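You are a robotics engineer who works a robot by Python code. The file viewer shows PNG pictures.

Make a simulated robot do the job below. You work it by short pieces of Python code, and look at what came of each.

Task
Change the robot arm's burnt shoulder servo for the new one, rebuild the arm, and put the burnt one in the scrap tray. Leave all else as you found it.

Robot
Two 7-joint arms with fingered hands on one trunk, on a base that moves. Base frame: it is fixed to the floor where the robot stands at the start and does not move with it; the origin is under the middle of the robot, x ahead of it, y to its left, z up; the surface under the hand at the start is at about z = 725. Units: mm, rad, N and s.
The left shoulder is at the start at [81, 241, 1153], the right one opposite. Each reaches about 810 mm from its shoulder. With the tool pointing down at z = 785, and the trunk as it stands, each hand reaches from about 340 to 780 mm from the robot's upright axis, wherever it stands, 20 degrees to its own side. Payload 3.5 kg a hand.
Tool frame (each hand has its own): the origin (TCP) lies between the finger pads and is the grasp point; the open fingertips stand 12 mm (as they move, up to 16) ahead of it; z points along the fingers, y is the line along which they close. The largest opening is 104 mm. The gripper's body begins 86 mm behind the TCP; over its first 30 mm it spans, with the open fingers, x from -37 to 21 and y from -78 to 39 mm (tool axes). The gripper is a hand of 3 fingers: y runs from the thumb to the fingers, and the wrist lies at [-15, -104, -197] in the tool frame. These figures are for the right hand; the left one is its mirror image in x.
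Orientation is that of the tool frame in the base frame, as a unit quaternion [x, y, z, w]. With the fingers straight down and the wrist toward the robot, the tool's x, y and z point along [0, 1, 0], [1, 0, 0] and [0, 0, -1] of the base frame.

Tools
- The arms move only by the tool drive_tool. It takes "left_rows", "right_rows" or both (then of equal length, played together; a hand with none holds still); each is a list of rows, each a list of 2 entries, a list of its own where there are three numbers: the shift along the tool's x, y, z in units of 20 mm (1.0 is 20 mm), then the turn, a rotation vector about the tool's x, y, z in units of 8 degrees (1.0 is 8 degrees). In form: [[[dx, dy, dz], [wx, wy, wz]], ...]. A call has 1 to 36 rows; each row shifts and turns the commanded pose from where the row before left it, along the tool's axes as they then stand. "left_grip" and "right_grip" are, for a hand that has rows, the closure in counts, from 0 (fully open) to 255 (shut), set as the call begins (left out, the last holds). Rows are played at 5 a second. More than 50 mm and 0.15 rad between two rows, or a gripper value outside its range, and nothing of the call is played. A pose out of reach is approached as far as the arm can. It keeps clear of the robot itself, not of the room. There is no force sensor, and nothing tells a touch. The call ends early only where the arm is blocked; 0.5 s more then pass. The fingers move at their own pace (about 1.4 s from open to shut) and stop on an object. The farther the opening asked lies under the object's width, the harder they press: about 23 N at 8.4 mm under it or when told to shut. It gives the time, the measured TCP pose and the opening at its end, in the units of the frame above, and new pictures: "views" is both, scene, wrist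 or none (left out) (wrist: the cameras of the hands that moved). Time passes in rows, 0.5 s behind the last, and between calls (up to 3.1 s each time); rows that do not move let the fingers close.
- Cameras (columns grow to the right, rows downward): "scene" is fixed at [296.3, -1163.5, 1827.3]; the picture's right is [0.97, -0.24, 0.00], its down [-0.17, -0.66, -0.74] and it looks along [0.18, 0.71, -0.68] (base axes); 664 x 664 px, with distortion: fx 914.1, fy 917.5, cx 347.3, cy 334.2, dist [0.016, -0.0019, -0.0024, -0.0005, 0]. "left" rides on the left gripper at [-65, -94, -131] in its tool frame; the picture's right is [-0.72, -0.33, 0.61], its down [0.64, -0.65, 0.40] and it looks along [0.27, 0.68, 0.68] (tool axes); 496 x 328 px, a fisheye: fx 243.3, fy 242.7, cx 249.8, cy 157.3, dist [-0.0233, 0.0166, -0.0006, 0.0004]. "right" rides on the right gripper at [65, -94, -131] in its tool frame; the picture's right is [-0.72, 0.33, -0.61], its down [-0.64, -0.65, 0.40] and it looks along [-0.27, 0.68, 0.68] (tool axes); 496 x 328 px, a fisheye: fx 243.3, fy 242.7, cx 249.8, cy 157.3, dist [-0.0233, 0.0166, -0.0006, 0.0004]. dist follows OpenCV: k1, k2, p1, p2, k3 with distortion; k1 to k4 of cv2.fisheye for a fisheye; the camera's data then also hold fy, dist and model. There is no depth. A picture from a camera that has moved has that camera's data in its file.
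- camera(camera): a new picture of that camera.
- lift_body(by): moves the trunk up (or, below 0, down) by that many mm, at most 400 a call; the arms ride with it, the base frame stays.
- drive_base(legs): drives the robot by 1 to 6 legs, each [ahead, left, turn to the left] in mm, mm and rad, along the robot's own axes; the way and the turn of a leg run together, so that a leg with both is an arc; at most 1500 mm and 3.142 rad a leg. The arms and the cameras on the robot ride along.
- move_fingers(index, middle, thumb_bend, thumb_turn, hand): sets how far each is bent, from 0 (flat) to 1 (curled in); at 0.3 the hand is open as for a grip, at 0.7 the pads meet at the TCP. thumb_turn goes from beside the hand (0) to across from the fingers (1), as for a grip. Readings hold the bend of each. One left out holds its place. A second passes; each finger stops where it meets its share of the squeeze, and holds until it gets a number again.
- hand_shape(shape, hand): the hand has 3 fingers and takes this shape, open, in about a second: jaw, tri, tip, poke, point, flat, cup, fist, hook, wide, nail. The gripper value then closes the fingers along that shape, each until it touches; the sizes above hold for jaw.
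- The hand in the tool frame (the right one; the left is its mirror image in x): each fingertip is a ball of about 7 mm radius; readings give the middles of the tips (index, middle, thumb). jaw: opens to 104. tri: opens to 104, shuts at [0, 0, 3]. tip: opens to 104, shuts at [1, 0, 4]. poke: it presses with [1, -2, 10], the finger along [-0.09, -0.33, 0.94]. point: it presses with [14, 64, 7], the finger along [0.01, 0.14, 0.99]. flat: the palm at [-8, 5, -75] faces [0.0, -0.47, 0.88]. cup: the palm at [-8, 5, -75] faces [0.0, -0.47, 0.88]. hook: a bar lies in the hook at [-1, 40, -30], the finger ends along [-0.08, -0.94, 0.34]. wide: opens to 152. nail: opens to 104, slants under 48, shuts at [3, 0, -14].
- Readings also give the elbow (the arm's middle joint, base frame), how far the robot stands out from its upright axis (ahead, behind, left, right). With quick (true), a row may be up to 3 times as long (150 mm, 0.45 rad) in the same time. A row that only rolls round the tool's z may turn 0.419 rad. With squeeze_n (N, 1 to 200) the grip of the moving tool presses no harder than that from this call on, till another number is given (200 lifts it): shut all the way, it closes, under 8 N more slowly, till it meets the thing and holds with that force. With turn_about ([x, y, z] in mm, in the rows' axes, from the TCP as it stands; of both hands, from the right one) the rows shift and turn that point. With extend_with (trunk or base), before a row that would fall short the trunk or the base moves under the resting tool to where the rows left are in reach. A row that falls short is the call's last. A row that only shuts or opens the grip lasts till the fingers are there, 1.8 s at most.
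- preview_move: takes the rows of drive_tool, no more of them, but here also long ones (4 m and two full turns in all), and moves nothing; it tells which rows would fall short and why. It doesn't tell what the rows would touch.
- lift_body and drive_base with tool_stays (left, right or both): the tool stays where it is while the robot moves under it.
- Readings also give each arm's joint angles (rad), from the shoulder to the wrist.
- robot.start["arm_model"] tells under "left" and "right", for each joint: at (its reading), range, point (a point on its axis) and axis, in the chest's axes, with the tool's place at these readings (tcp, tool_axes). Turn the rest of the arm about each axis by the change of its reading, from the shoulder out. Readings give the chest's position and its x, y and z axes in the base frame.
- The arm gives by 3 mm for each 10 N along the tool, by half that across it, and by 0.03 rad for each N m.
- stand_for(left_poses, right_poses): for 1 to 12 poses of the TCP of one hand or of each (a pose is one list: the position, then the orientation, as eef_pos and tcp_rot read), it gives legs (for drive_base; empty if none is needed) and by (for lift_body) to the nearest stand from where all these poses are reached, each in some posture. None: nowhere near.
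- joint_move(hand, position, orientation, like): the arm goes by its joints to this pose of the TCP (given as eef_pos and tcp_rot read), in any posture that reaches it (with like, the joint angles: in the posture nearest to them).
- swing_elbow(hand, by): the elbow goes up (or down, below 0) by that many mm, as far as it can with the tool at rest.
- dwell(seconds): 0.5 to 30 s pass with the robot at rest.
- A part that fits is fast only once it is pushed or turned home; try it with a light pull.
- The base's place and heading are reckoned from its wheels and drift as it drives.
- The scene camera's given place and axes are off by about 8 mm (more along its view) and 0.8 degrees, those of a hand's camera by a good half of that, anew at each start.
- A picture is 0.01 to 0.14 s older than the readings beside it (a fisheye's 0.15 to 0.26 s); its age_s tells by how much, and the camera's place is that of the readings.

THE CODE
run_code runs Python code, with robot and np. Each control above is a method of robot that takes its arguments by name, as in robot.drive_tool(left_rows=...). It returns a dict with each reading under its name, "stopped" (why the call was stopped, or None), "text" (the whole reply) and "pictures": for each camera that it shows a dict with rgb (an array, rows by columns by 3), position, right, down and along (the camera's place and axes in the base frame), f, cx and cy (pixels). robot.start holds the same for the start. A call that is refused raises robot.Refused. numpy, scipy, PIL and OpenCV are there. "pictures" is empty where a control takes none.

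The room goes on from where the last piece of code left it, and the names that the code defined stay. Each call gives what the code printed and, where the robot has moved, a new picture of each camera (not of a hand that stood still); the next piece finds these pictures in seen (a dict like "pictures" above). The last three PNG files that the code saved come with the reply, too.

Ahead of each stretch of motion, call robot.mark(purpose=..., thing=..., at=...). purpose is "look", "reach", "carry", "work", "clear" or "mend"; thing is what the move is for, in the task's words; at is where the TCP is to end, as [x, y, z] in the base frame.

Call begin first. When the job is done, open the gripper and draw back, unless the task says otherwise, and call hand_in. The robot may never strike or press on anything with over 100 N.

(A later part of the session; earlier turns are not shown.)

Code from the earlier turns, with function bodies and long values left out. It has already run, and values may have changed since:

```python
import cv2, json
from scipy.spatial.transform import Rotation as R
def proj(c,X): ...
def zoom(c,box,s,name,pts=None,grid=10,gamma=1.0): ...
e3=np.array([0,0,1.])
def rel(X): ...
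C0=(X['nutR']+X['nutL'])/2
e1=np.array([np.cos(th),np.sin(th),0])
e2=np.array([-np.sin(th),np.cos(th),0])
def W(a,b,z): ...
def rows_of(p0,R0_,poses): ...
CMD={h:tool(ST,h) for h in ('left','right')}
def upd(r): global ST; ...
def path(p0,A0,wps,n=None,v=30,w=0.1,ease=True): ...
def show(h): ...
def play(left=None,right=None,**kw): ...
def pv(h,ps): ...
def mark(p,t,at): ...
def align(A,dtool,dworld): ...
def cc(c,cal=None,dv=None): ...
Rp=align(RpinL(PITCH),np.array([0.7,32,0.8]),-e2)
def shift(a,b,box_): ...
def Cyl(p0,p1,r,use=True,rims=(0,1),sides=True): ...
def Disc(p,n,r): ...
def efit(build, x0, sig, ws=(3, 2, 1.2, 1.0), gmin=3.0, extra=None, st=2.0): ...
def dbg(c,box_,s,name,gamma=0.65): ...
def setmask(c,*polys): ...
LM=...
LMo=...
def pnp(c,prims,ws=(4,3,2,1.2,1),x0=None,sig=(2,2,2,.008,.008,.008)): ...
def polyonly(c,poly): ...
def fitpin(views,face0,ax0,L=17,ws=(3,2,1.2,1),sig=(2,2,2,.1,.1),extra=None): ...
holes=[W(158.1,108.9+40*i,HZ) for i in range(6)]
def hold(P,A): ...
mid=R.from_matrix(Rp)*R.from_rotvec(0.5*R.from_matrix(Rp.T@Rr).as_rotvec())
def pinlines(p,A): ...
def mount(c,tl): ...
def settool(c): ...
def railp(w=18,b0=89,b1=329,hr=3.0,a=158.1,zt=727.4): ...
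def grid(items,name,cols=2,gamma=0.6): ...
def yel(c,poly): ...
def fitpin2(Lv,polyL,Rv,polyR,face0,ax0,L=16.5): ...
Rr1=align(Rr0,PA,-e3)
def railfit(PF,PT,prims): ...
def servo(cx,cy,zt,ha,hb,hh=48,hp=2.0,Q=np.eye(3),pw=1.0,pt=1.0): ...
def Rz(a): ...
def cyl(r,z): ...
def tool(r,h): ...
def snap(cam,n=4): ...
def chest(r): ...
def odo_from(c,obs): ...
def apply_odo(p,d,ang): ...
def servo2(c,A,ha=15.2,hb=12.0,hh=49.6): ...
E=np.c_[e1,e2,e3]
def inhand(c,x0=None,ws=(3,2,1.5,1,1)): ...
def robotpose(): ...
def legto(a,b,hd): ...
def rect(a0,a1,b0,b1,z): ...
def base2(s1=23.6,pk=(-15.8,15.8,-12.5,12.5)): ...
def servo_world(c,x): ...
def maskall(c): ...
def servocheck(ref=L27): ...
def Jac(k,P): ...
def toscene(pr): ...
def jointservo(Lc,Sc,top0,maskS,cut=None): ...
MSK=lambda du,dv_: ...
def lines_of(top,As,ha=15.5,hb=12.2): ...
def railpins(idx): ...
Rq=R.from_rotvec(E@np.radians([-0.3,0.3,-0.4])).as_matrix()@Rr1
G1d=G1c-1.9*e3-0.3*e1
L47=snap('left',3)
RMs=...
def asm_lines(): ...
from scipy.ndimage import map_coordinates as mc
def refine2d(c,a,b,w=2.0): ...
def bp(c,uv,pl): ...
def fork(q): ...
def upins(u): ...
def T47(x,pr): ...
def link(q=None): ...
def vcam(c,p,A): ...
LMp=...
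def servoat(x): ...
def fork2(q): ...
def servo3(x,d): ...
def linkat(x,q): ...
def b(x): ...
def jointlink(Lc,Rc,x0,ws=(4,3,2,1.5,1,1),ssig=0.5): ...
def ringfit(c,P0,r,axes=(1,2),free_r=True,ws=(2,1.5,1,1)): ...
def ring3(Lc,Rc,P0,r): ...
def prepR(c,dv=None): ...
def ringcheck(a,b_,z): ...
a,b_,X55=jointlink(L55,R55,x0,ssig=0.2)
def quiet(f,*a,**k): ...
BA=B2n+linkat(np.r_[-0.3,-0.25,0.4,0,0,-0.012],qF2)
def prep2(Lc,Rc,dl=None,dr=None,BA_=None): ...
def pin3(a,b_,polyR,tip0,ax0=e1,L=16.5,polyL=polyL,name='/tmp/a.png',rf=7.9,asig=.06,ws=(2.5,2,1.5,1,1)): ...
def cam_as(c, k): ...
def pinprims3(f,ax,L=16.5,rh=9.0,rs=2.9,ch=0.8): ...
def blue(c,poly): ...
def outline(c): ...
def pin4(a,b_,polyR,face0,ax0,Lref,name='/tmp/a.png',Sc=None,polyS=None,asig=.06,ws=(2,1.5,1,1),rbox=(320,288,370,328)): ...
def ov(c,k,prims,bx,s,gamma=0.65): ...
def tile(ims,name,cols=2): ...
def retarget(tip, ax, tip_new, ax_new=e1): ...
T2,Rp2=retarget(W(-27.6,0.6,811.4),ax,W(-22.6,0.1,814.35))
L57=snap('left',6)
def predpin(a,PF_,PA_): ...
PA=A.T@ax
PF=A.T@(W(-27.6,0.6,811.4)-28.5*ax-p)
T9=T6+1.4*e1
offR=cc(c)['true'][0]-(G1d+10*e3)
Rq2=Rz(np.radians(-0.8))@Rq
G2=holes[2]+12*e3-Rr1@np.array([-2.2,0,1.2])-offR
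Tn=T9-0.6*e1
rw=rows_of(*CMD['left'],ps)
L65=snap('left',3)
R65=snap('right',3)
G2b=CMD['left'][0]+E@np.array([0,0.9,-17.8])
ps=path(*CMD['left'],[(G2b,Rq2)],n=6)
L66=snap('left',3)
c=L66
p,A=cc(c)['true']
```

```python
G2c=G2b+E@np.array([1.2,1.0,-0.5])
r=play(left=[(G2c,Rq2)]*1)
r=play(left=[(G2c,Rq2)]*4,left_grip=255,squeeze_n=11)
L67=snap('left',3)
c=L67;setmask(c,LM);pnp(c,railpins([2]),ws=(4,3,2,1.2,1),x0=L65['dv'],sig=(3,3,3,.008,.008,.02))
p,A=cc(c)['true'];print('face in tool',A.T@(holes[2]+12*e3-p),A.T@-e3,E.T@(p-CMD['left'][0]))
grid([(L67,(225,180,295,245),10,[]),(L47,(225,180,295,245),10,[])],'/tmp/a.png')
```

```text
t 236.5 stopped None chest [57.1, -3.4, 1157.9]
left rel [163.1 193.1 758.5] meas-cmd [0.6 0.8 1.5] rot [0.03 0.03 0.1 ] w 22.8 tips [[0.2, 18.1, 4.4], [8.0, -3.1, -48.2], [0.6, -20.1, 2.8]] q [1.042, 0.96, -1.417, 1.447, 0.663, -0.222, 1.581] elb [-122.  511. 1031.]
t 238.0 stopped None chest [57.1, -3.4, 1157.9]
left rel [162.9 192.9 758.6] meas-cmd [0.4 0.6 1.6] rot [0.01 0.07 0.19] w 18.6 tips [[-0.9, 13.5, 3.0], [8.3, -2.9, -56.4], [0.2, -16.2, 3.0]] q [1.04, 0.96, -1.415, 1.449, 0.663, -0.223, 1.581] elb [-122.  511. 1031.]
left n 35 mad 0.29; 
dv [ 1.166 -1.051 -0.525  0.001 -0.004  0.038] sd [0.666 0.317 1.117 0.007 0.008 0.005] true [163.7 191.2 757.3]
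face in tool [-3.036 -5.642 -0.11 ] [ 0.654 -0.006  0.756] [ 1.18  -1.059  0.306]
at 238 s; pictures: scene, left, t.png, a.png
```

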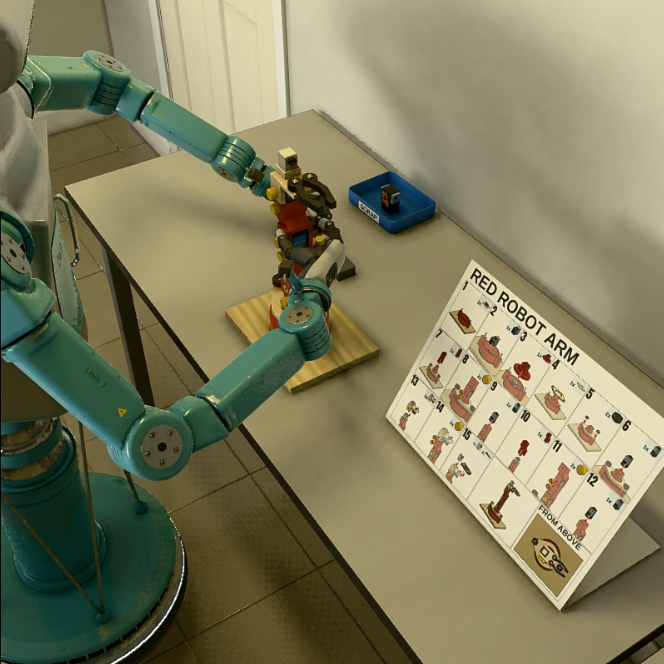

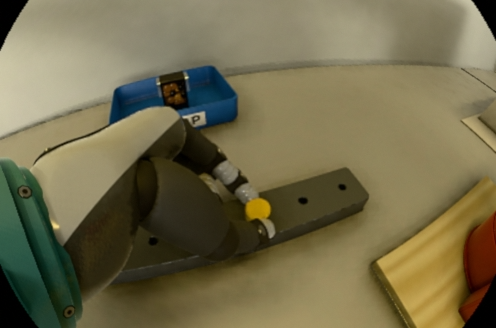

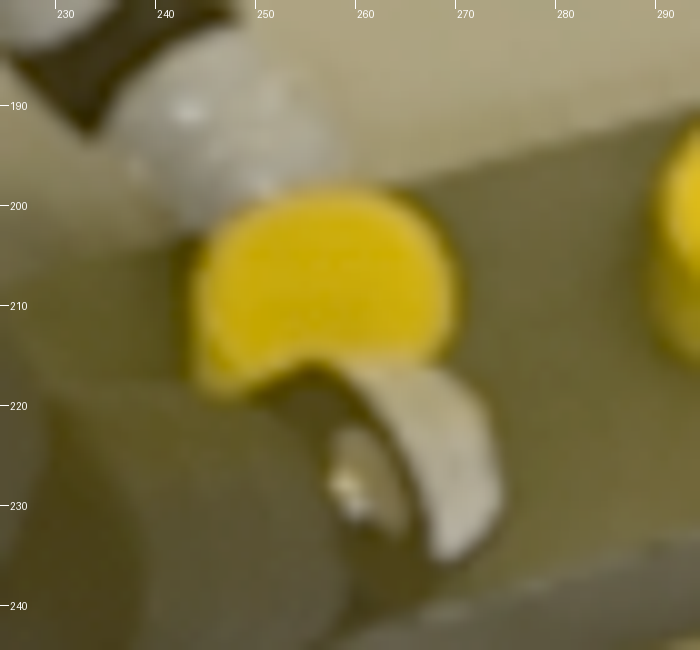

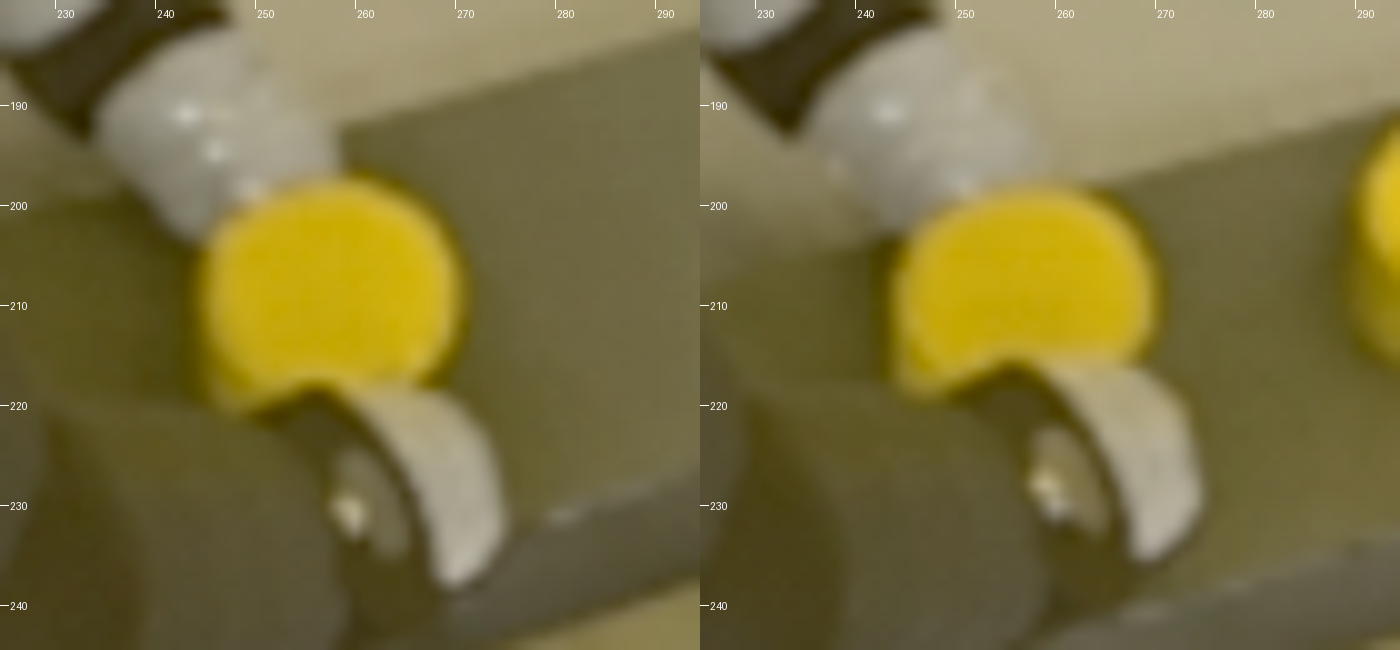

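```python
L67=snap('left',4);show('left')
grid([(L66,(110,150,390,300),5,[]),(L67,(110,150,390,300),5,[])],'/tmp/a.png',cols=1)
c=L67;setmask(c,LM);pnp(c,railpins([2]),ws=(6,5,4,3,2,1.2,1),x0=L66['dv'],sig=(4,4,4,.05,.05,.05))
p,A=cc(c)['true'];print('face in tool',A.T@(holes[2]+12*e3-p),A.T@-e3,E.T@(p-CMD['left'][0]),np.degrees(E.T@(c['dv'][3:]-L66['dv'][3:])))
dbg(c,(110,150,390,300),5,'/tmp/b.png')
```

```text
left rel [162.9 192.9 758.6] meas-cmd [0.4 0.6 1.6] rot [0.01 0.07 0.19] w 18.6 tips [[-0.9, 13.5, 3.0], [8.3, -2.9, -56.4], [0.2, -16.2, 3.0]] q [1.04, 0.96, -1.415, 1.449, 0.663, -0.223, 1.581] elb [-122.  511. 1031.]
left n 102 mad 0.18; 
dv [-5.493 -1.485  0.479 -0.009 -0.005  0.005] sd [0.31  0.17  0.524 0.005 0.009 0.003] true [157.3 192.9 758.3]
face in tool [-3.708  0.898  1.9  ] [ 0.662 -0.004  0.75 ] [-5.268  0.657  1.31 ] [-0.615  0.091 -1.161]
at 238 s; pictures: t.png, a.png, b.png
```

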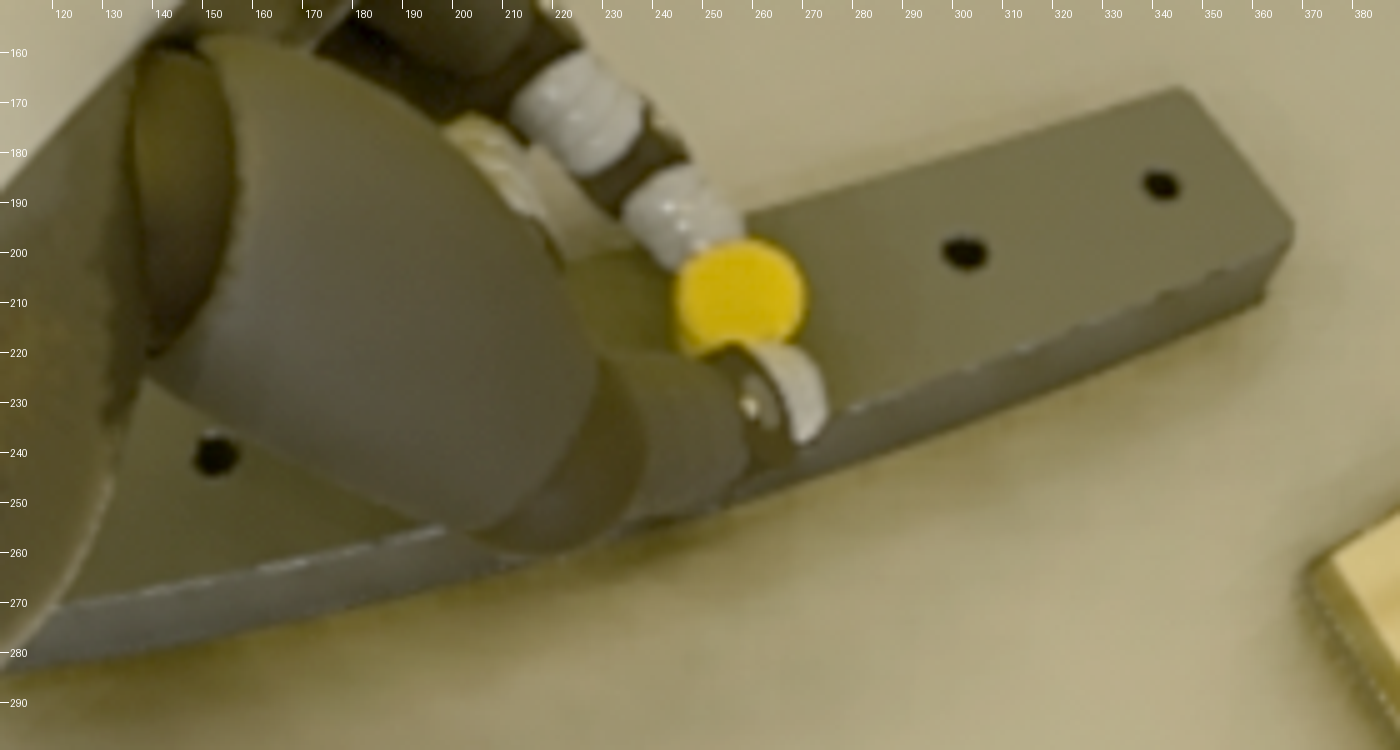

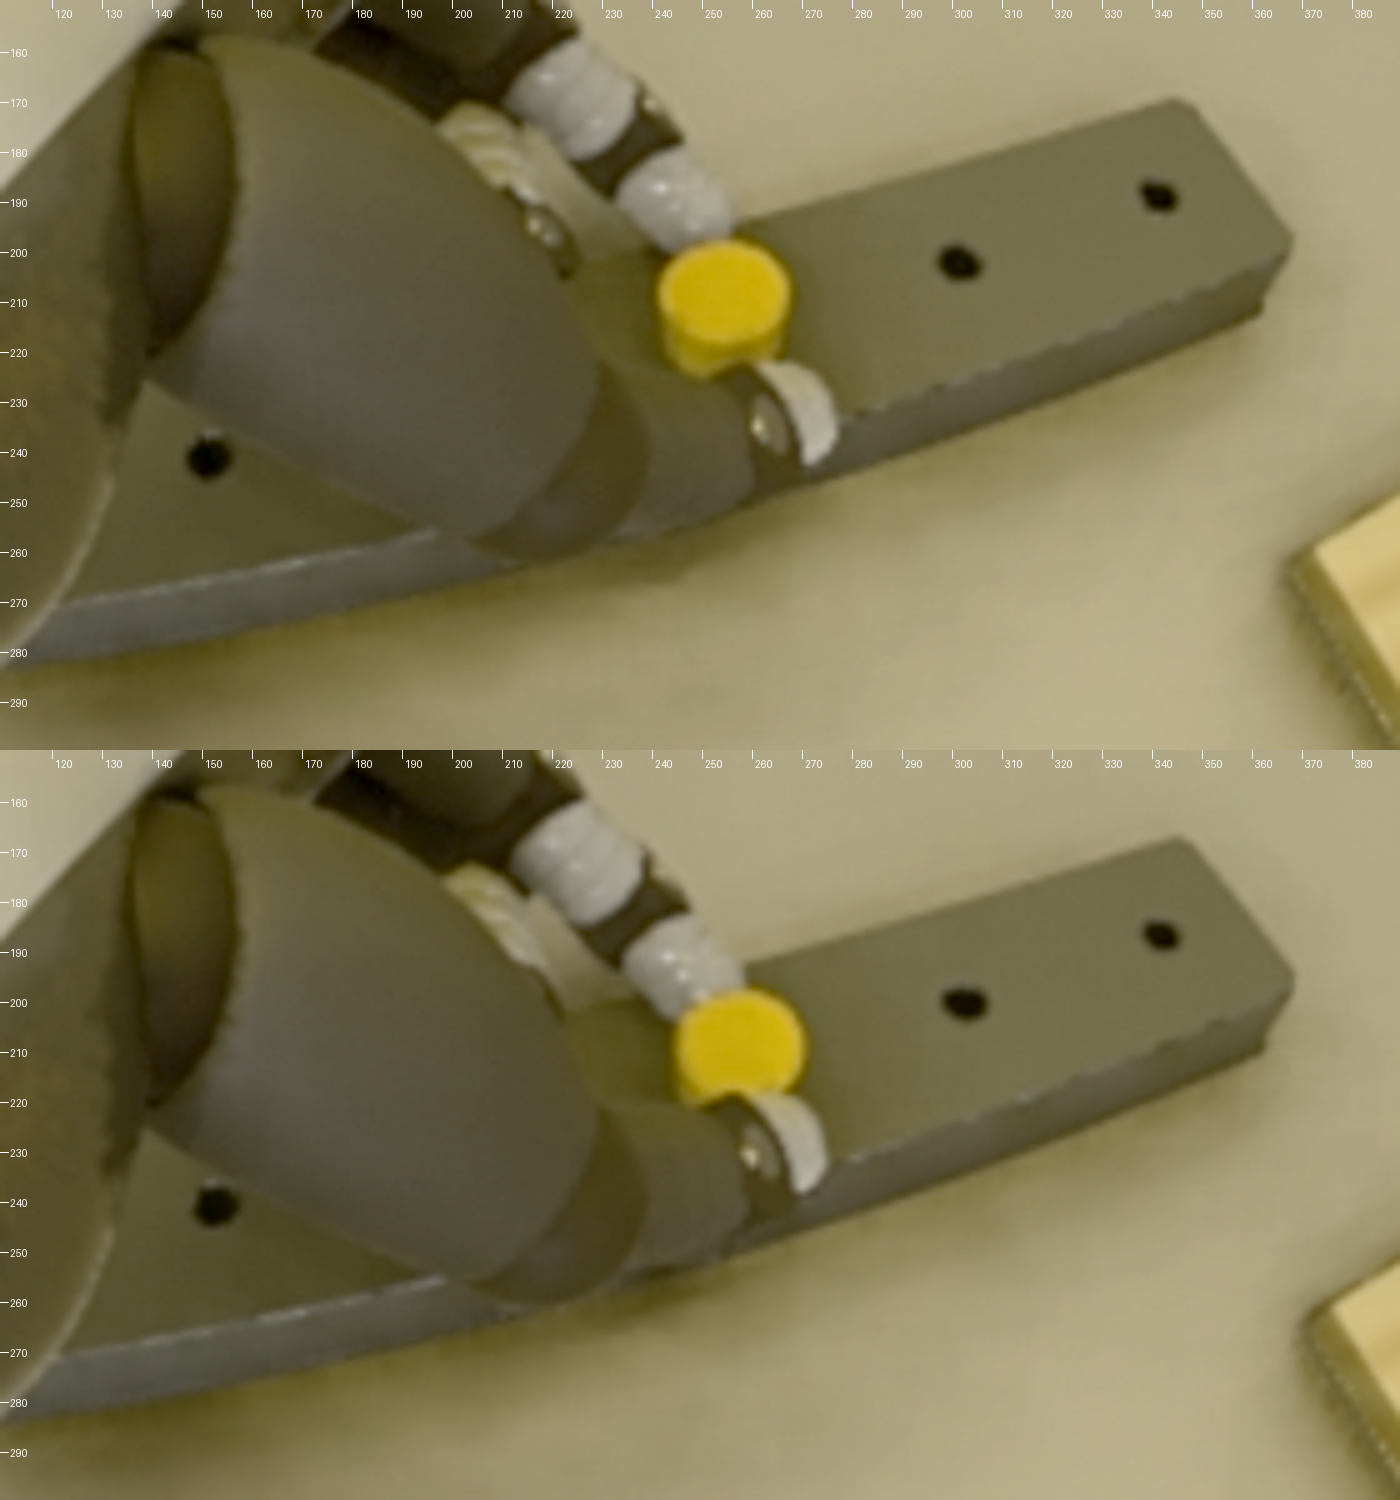

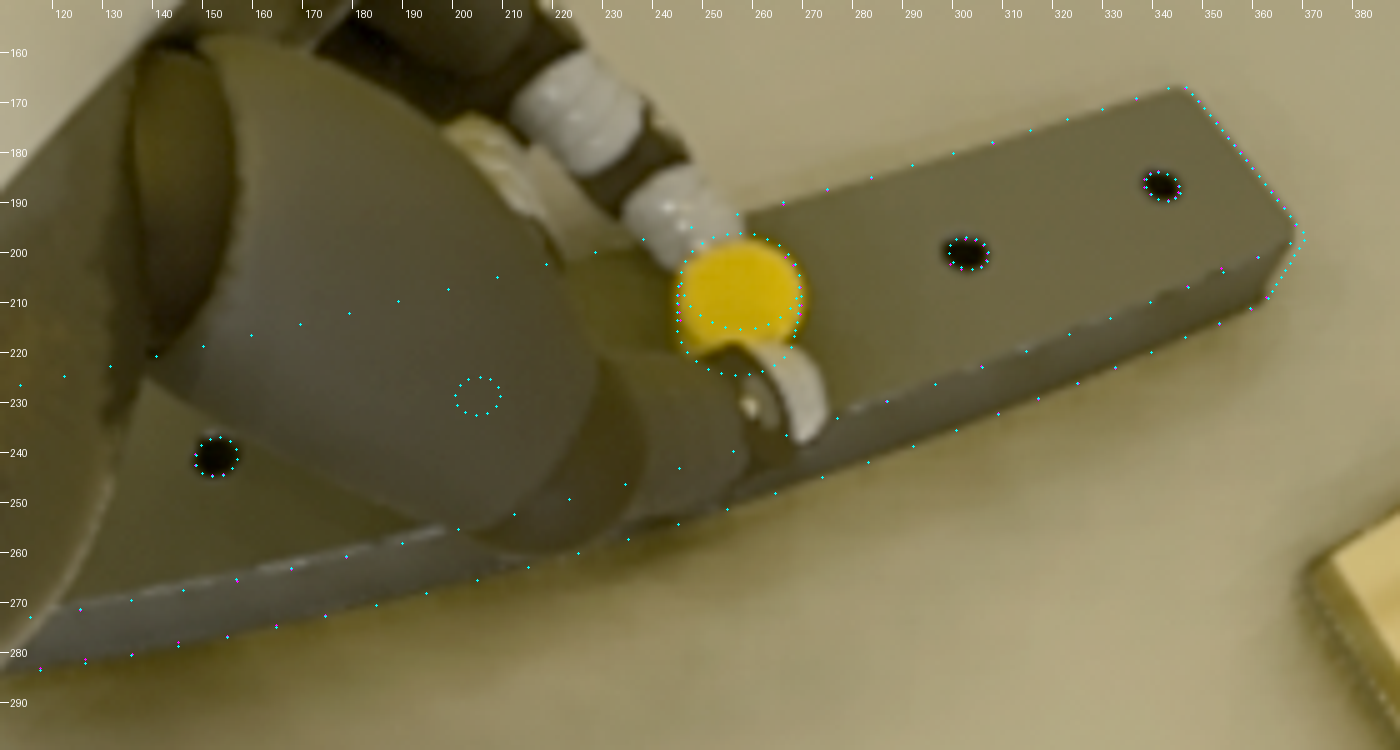

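```python
mark('carry','upper shoulder pin',W(-57,0,846))
G2d=G2c+E@np.array([0.8,-0.4,5.5])
r=play(left=path(G2c,Rq2,[(G2d,Rq2)],n=3)+[(G2d,Rq2)]*2)
L68=snap('left',4)
c=L68;setmask(c,LM,[(240,195),(272,195),(275,240),(240,225)]);pnp(c,railpins([2]),ws=(5,4,3,2,1.2,1),x0=L67['dv'],sig=(4,4,4,.05,.05,.05))
print(np.degrees(E.T@(c['dv'][3:]-L66['dv'][3:])))
grid([(L68,(225,180,295,245),10,[]),(L47,(225,180,295,245),10,[]),(L68,(110,150,390,300),2.5,[])],'/tmp/a.png')
```

```text
t 239.1 stopped None chest [57.1, -3.4, 1157.9]
left rel [164.2 192.5 763.4] meas-cmd [0.9 0.6 0.9] rot [0.01 0.07 0.19] w 18.8 tips [[-0.9, 13.5, 3.0], [8.3, -2.9, -56.4], [0.2, -14.7, 2.2]] q [1.052, 0.967, -1.419, 1.463, 0.674, -0.234, 1.58] elb [-122.  511. 1033.]
left n 92 mad 0.11; 
dv [-3.752 -2.113  0.639  0.001 -0.004  0.016] sd [0.333 0.361 0.478 0.007 0.01  0.003] true [157.8 191.5 763.8]
[-0.078 -0.039 -0.526]
at 239 s; pictures: scene, left, t.png, a.png
```

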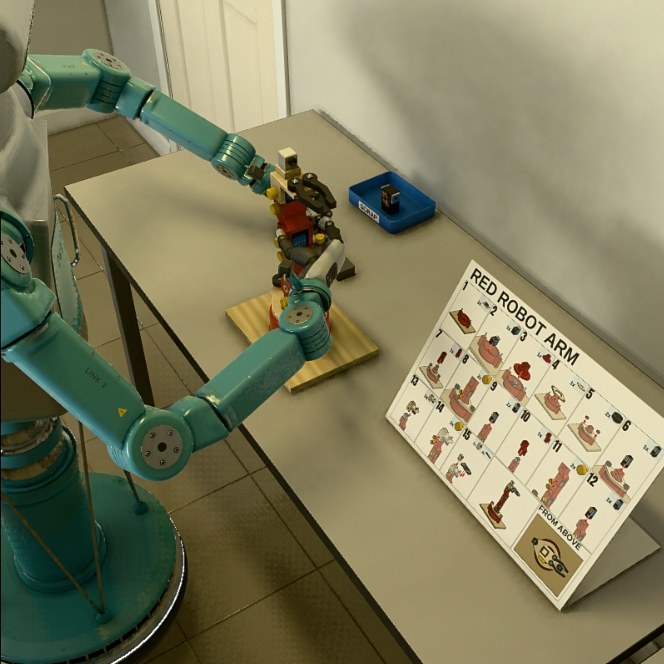

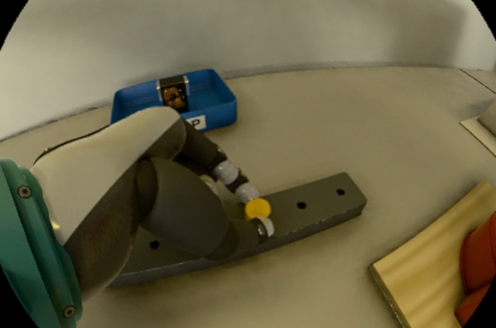

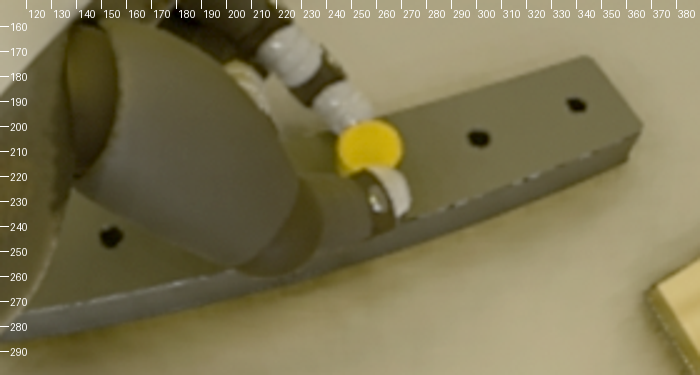

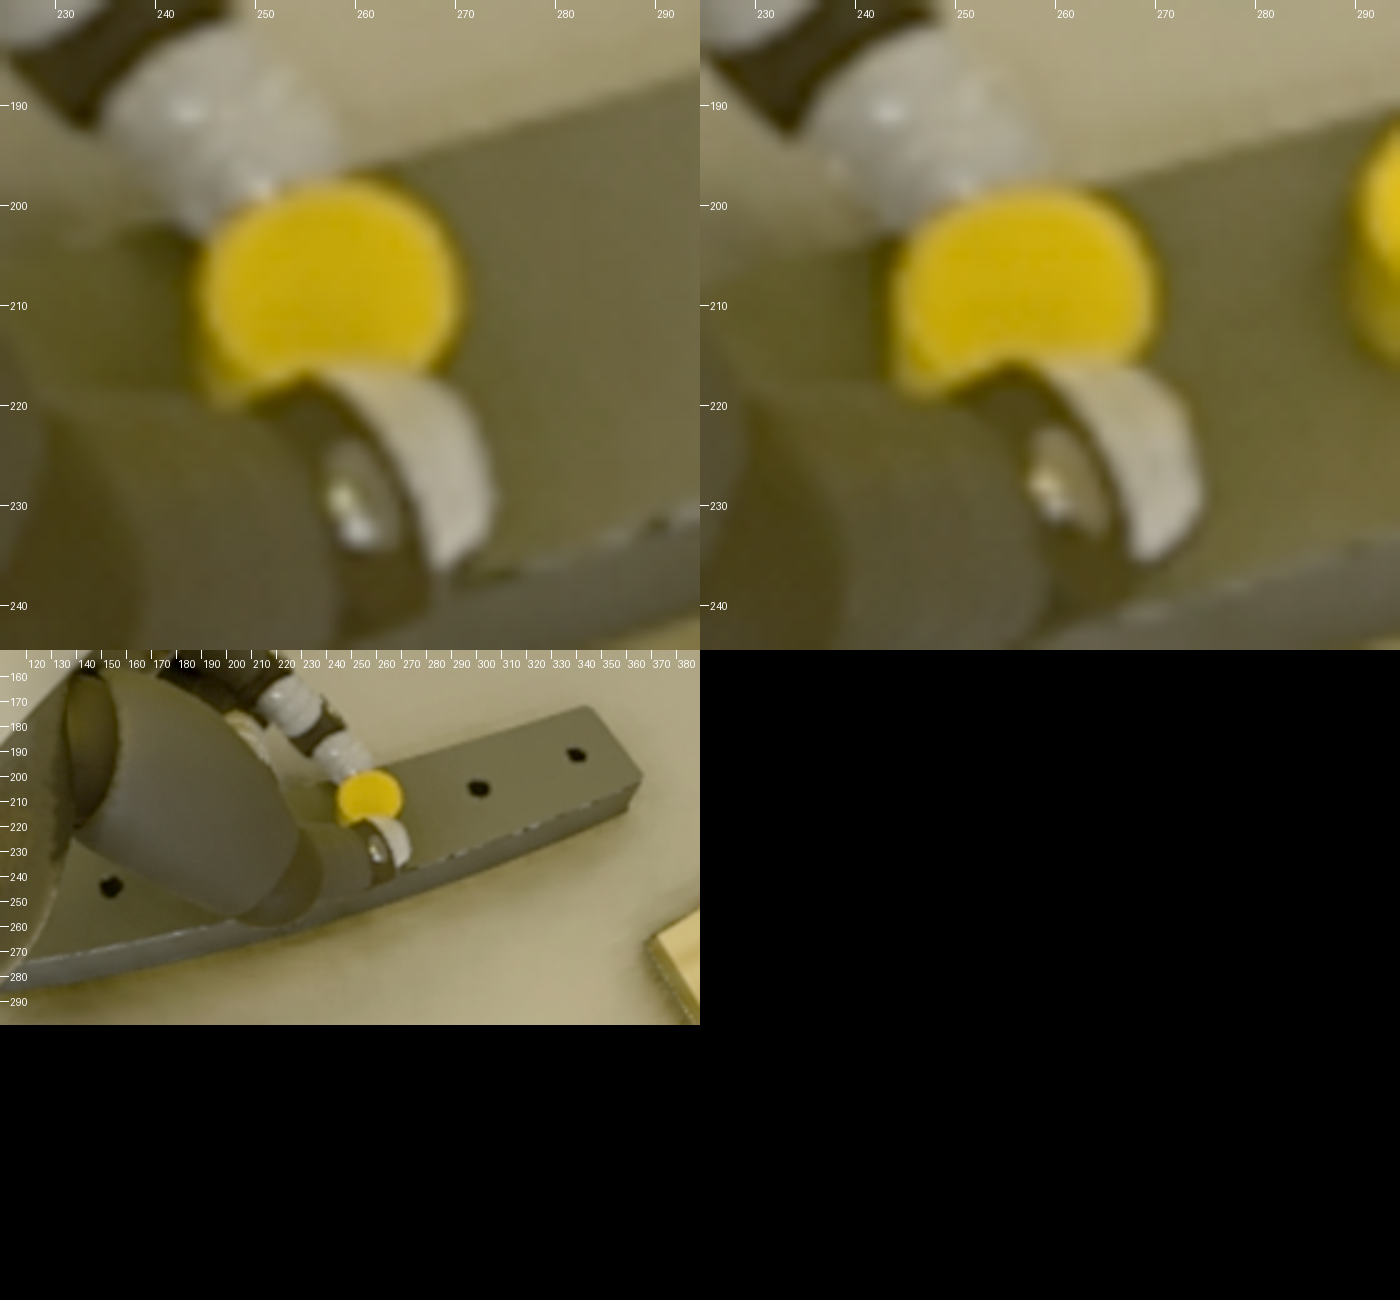

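```python
def outfit(c,PF0,PA0,name):
    d=outline(c);k=cc(c,dv=np.zeros(6));p,A=c['tool'];u,v=np.array([0,1.,0]),np.cross([0,1.,0],PA0);v/=np.linalg.norm(v)
    m=(~d['mask']).astype(np.uint8);cv2.fillPoly(m,[np.int32([(264,212),(272,212),(269,217),(264,217)])],1);d['mask']=m==0
    los=A.T@(p-k['position']);los/=np.linalg.norm(los)
    def pose(x):
        ax=PA0+x[3]*u+x[4]*v;ax/=np.linalg.norm(ax);return PF0+x[:3],ax
    def b(x):
        f,ax=pose(x);return [(d,k,pinprims3(p+A@f,A@ax,rh=9.15)[:1])]
    x,sd=efit(b,np.zeros(5),[1.5,1.5,1.5,.1,.1],ws=(2,1.5,1,1),st=0.5,extra=lambda x:np.array([x[:3]@los/0.7]));f,ax=pose(x)
    print(f,ax,np.degrees(x[3:]),np.degrees(sd[3:]),v);q=dict(c);q['dbg']=d['dbg'];dbg(q,(235,190,280,230),16,name);return f,ax
PF1b,PA1b=PF.copy(),PA.copy()
outfit(L47,PF1b,PA1b,'/tmp/a.png');outfit(L68,PF1b,PA1b+[0,.08,0],'/tmp/b.png');outfit(L68,PF1b,PA1b,'/tmp/b.png');
```

```text
left n 77 mad 0.10; 
[-2.201 -0.862  1.613] [0.601 0.02  0.799] [-1.037 -0.778] [2.504 1.437] [ 0.791  0.    -0.612]
left n 68 mad 0.17; 
[-2.408 -0.691  2.031] [0.572 0.059 0.818] [-3.401 -2.781] [2.791 1.888] [ 0.791  0.    -0.612]
left n 70 mad 0.19; 
[-2.698 -0.539  2.01 ] [0.635 0.03  0.772] [-0.478  1.654] [2.078 1.567] [ 0.791  0.    -0.612]
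at 239 s; pictures: a.png, b.png
```

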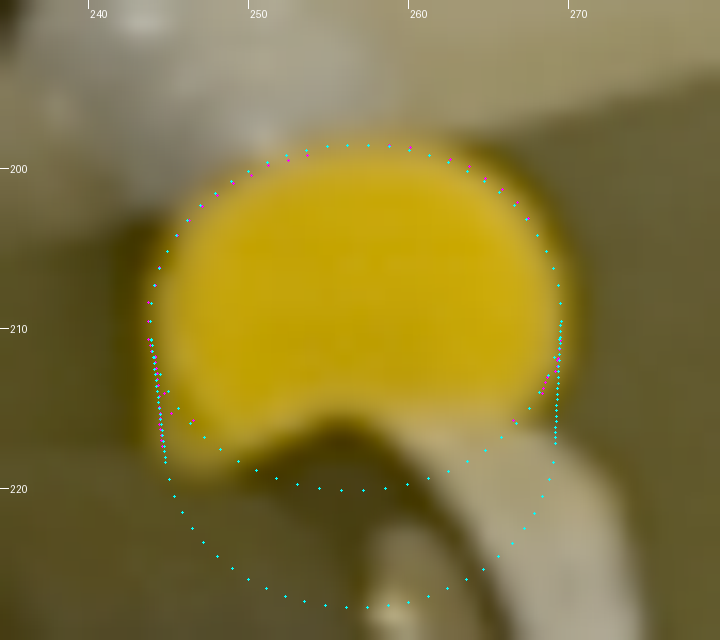

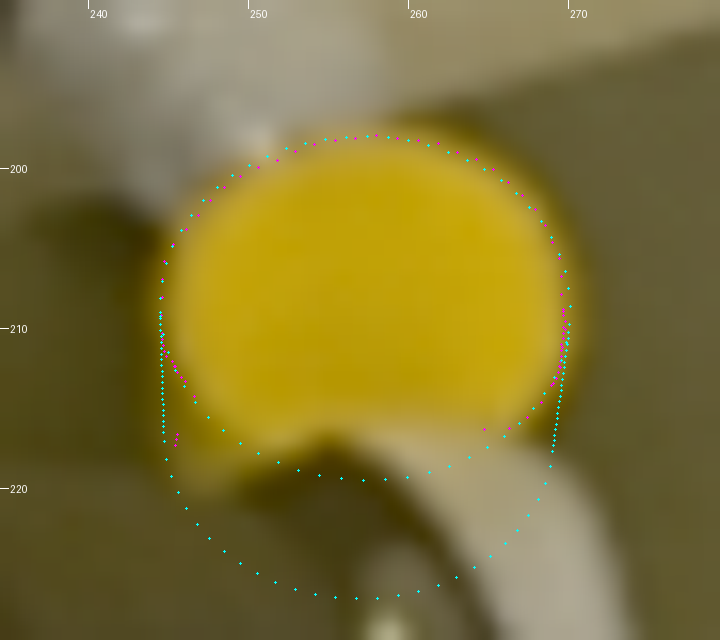

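```python
PF=np.array([-2.5,-0.6,1.8]);PA=np.array([0.612,0.045,0.79]);PA/=np.linalg.norm(PA);PT=PF+28.5*PA
Rp3=align(Rp2,PA,e1)
offL=E@np.array([-1.8,0.1,0.2])
U1=hold(W(-32,0.2,843.2),Rp3)-offL;print(rel(U1))
mark('carry','upper shoulder pin',U1+24*e1)
pl,Al=CMD['left']
ps=path(pl,Al,[(pl+22*e3,Rq2),(pl+52*e3-22*e1,Rq2),(W(-25,145,866),mid.as_matrix()),(W(-82,36,853),Rp3),(U1-16*e1+3*e2+1*e3,Rp3),(U1,Rp3)],n=35)
rw=rows_of(*CMD['left'],ps);print(max(np.linalg.norm(x[0]) for x in rw)*20,max(np.linalg.norm(x[1]) for x in rw)*8)
print([rel(p).tolist() for p,_ in ps[:4]],[rel(p).tolist() for p,_ in ps[-12:]]);pv('left',ps)
```

```text
[-58.6  -0.5 846.1]
18.700644869431933 6.494507203247589
[[163.3, 191.9, 768.4], [163.3, 191.9, 777.9], [162.3, 191.9, 790.0], [151.9, 192.1, 805.6]] [[-56.7, 96.7, 862.0], [-61.2, 87.8, 860.7], [-65.8, 78.1, 859.2], [-70.4, 67.4, 857.6], [-74.8, 56.1, 855.9], [-78.8, 45.2, 854.3], [-82.3, 34.8, 852.8], [-82.0, 17.6, 850.0], [-77.3, 4.5, 847.6], [-70.4, 1.2, 846.7], [-63.3, -0.3, 846.2], [-58.6, -0.5, 846.1]]
every row is in reach
left fingertips at the last pose, as now bent (base frame): [[458.0, -4.0, 844.0], [413.0, -3.0, 888.0], [447.0, 23.0, 846.0]]
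at 239 s; pictures: scene
```

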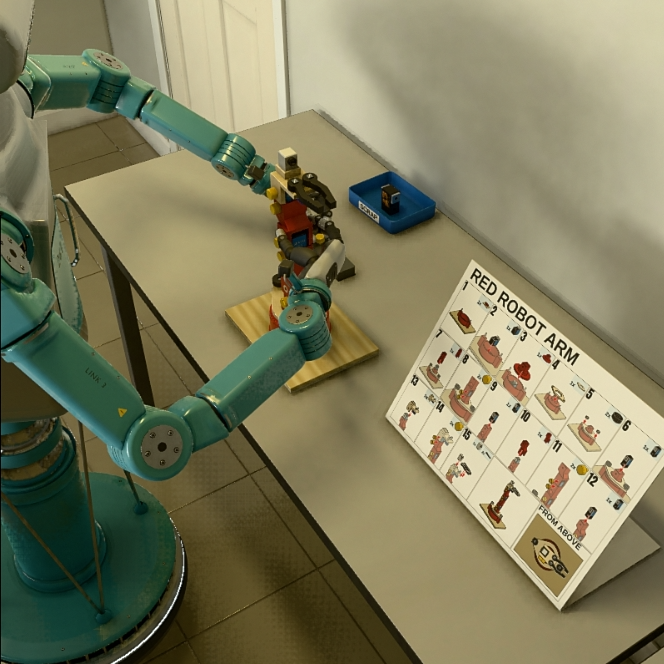

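```python
r=play(left=ps+[ps[-1]])
r=upd(robot.dwell(seconds=0.5))
L69=snap('left',6);R69=snap('right',6);S69=snap('scene',8)
def prep2(Lc,Rc,dl=None,dr=None):
    BA_=BA+[Cyl(W(-32.3,0,814.3),W(-20.3,0,814.3),8.9,use=False)]
    a=dict(Lc);setmask(a,LMp);b_=dict(Rc);setmask(b_,*RMs,[(300,299),(345,299),(375,328),(290,328)])
    quiet(pnp,a,BA_,ws=(3,2,1.5,1,1),x0=X55[:6] if dl is None else dl);quiet(pnp,b_,BA_,ws=(3,2,1.5,1,1),x0=X55[6:12] if dr is None else dr)
    print('L true',rel(cc(a)['true'][0]),'R true',rel(cc(b_)['true'][0]));return a,b_
a,b_=prep2(L69,R69)
f,ax=predpin(a,PF,PA)
tile([ov(b_,cc(b_),pinprims3(f,ax),(305,288,350,328),16),ov(b_,cc(b_),[],(305,288,350,328),16),ov(a,cc(a),pinprims3(f,ax),(235,190,280,230),16),ov(S69,cc(S69),toscene(pinprims3(f,ax)),(260,275,295,305),20,gamma=1)],'/tmp/a.png')
```

```text
t 246.4 stopped None chest [58.1, -4.8, 1156.7]
left rel [-56.3   0.  848.6] meas-cmd [2.2 0.5 2.5] rot [0.02 0.15 0.25] w 12.9 tips [[-0.8, 13.2, 3.5], [7.8, -2.9, -55.9], [1.0, -15.0, 2.0]] q [1.194, 0.393, -1.728, 2.169, -0.105, -1.456, 0.375] elb [-83. 347. 999.]
L true [-60.5  -0.6 846.7] R true [  1.9  -1.7 959.8]
pred face [-60.65  -0.01 843.62] tip [-32.15   0.2  843.57]
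at 247 s; pictures: scene, left, t.png, a.png
```

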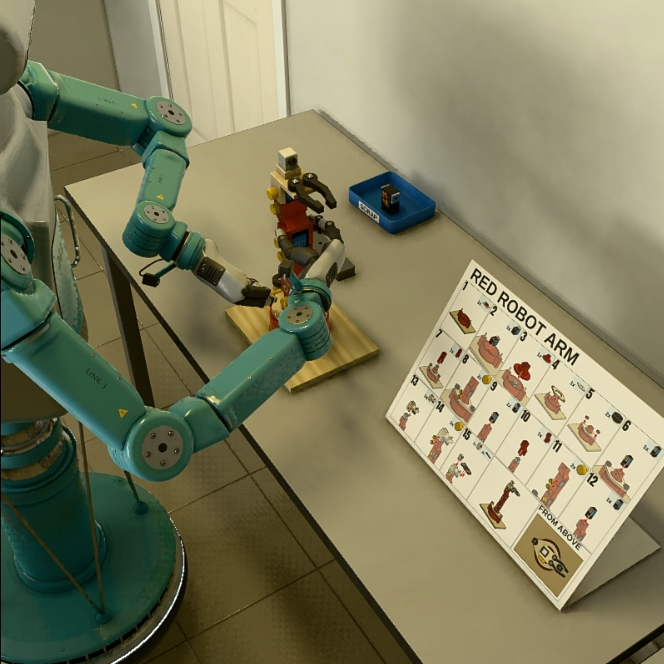

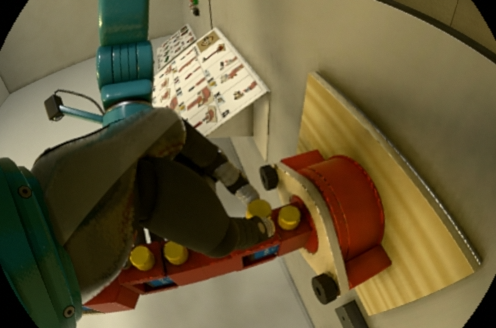

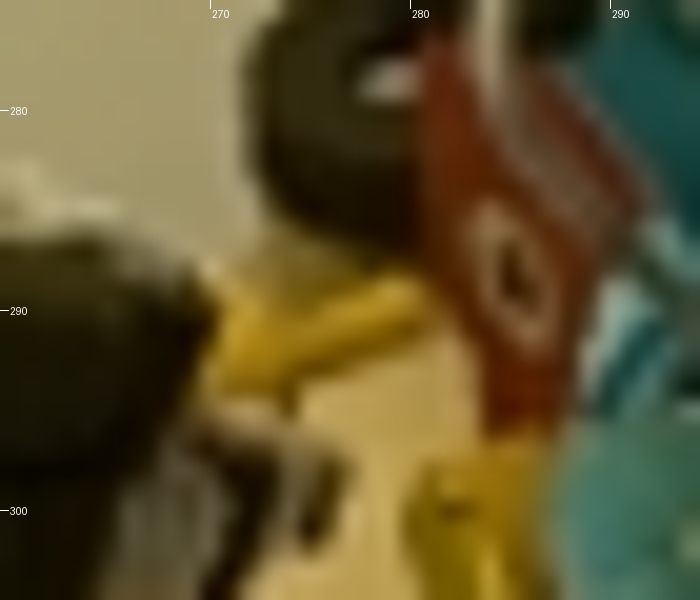

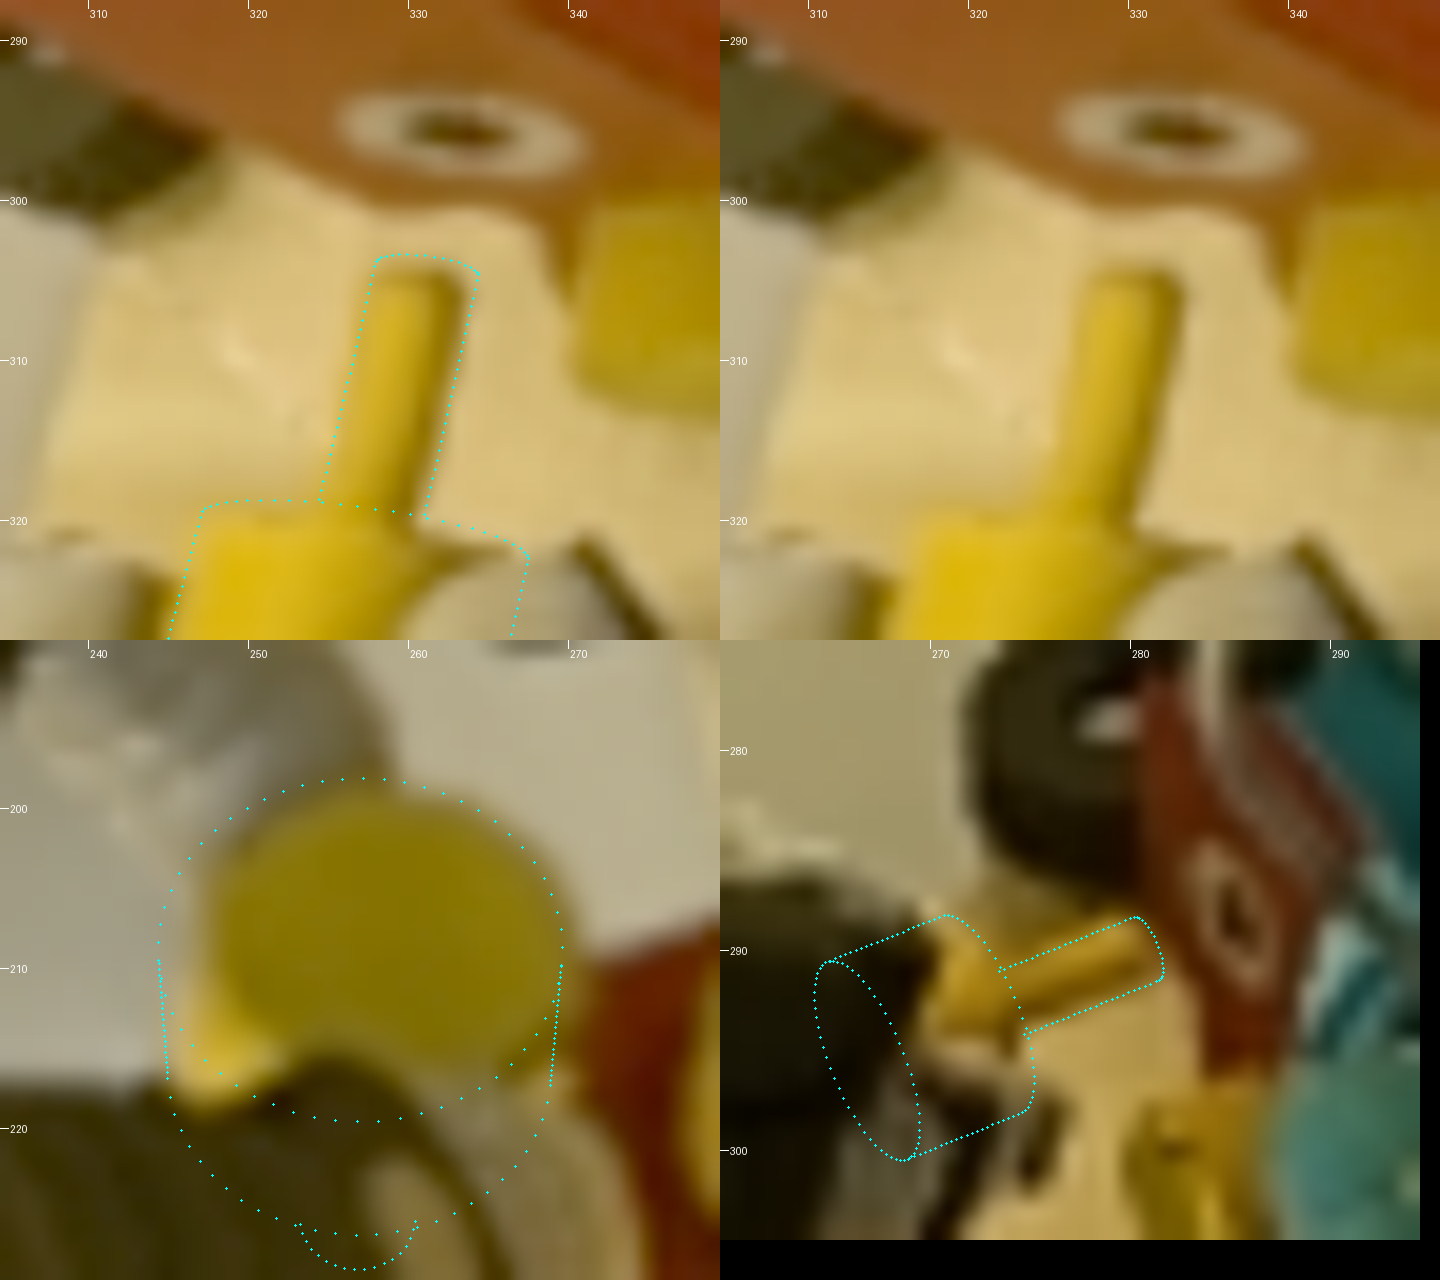

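```python
kR=cc(b_);kS=cc(S69)
Pr,uvr,_=ringfit(b_,W(-23.9,0,843.1),7,axes=(0,1));print('ring',np.round(E.T@(Pr-C0),2),uvr)
def shaftline(c,k,feat_,f,ax,ts,half=6):
    # centre of the shaft across its image, by the centroid of a coverage feature
    out=[]
    for t in ts:
        P=f+t*ax;uv=proj(k,P[None])[0];d=proj(k,(P+ax)[None])[0]-uv;d/=np.linalg.norm(d);n=np.array([-d[1],d[0]])
        s=np.arange(-half,half+.01,.1);v=mc(feat_,[uv[1]+s*n[1],uv[0]+s*n[0]],order=1);bg=np.linspace(v[:8].mean(),v[-8:].mean(),len(s));w=np.clip(bg-v,0,None);w=np.minimum(w,0.8*w.max())
        out.append(((w*s).sum()/w.sum(),w.sum()/w.max()*.1))
    return np.array(out),n
ts=np.arange(14,26.1,2)
o,n=shaftline(b_,kR,b_['rgb'][...,2].astype(float),f,ax,ts);print('right',o.T.round(2),n)
J=[(proj(kR,(f+20*ax+d)[None])-proj(kR,(f+20*ax)[None]))[0]@n for d in (e1,e2,e3)];print(J)
print('ring vs axis, right', (uvr-proj(kR,(f+(Pr-f)@ax*ax)[None])[0])@n)
fS=toscene([Disc(f,ax,1)])[0]['c']
o2,n2=shaftline(S69,kS,S69['rgb'][...,2].astype(float)/(S69['rgb'][...,0].astype(float)+5)*255,fS,ax,np.arange(17,26.1,1.5),half=3.2);print('scene',o2.T.round(2),n2)
J2=[(proj(kS,(fS+20*ax+d)[None])-proj(kS,(fS+20*ax)[None]))[0]@n2 for d in (e1,e2,e3)];print(J2)
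Ps,uvs,_=ringfit(S69,toscene([Disc(W(-23.9,0,843.1),e1,7)])[0]['c'],7,axes=(0,2),ws=(1.5,1,1));print('ring vs axis, scene',(uvs-proj(kS,(fS+(Ps-fS)@ax*ax)[None])[0])@n2,uvs)
print('face shift',shift(L57,L69,(246,198,270,212)))
tile([ov(a,cc(a),[],(235,190,280,230),16),ov(L57,cc(L57),[],(235,190,280,230),16)],'/tmp/a.png')
```

```text
ring [-24.11   0.24 843.1 ] [333.318 296.004]
right [[-0.45 -0.13  0.1  -0.21 -0.17 -0.26 -0.32]
 [ 6.62  6.66  6.6   6.87  6.76  6.96  6.54]] [0.976 0.218]
[np.float64(0.01383583362756948), np.float64(-0.8873847538494695), np.float64(-0.6908154254741821)]
ring vs axis, right 0.3263668943933074
scene [[-0.04  0.05  0.22  0.13  0.24  0.55  0.54]
 [ 2.71  2.88  2.42  2.27  2.48  2.06  1.61]] [0.376 0.926]
[np.float64(0.002320772043188304), np.float64(-0.39990315681811905), np.float64(-0.43187571455597323)]
ring vs axis, scene 0.23999379009039998 [285.044 288.414]
face shift (array([0.22, 1.01], dtype=float32), 0.865)
at 247 s; pictures: t.png, a.png
```

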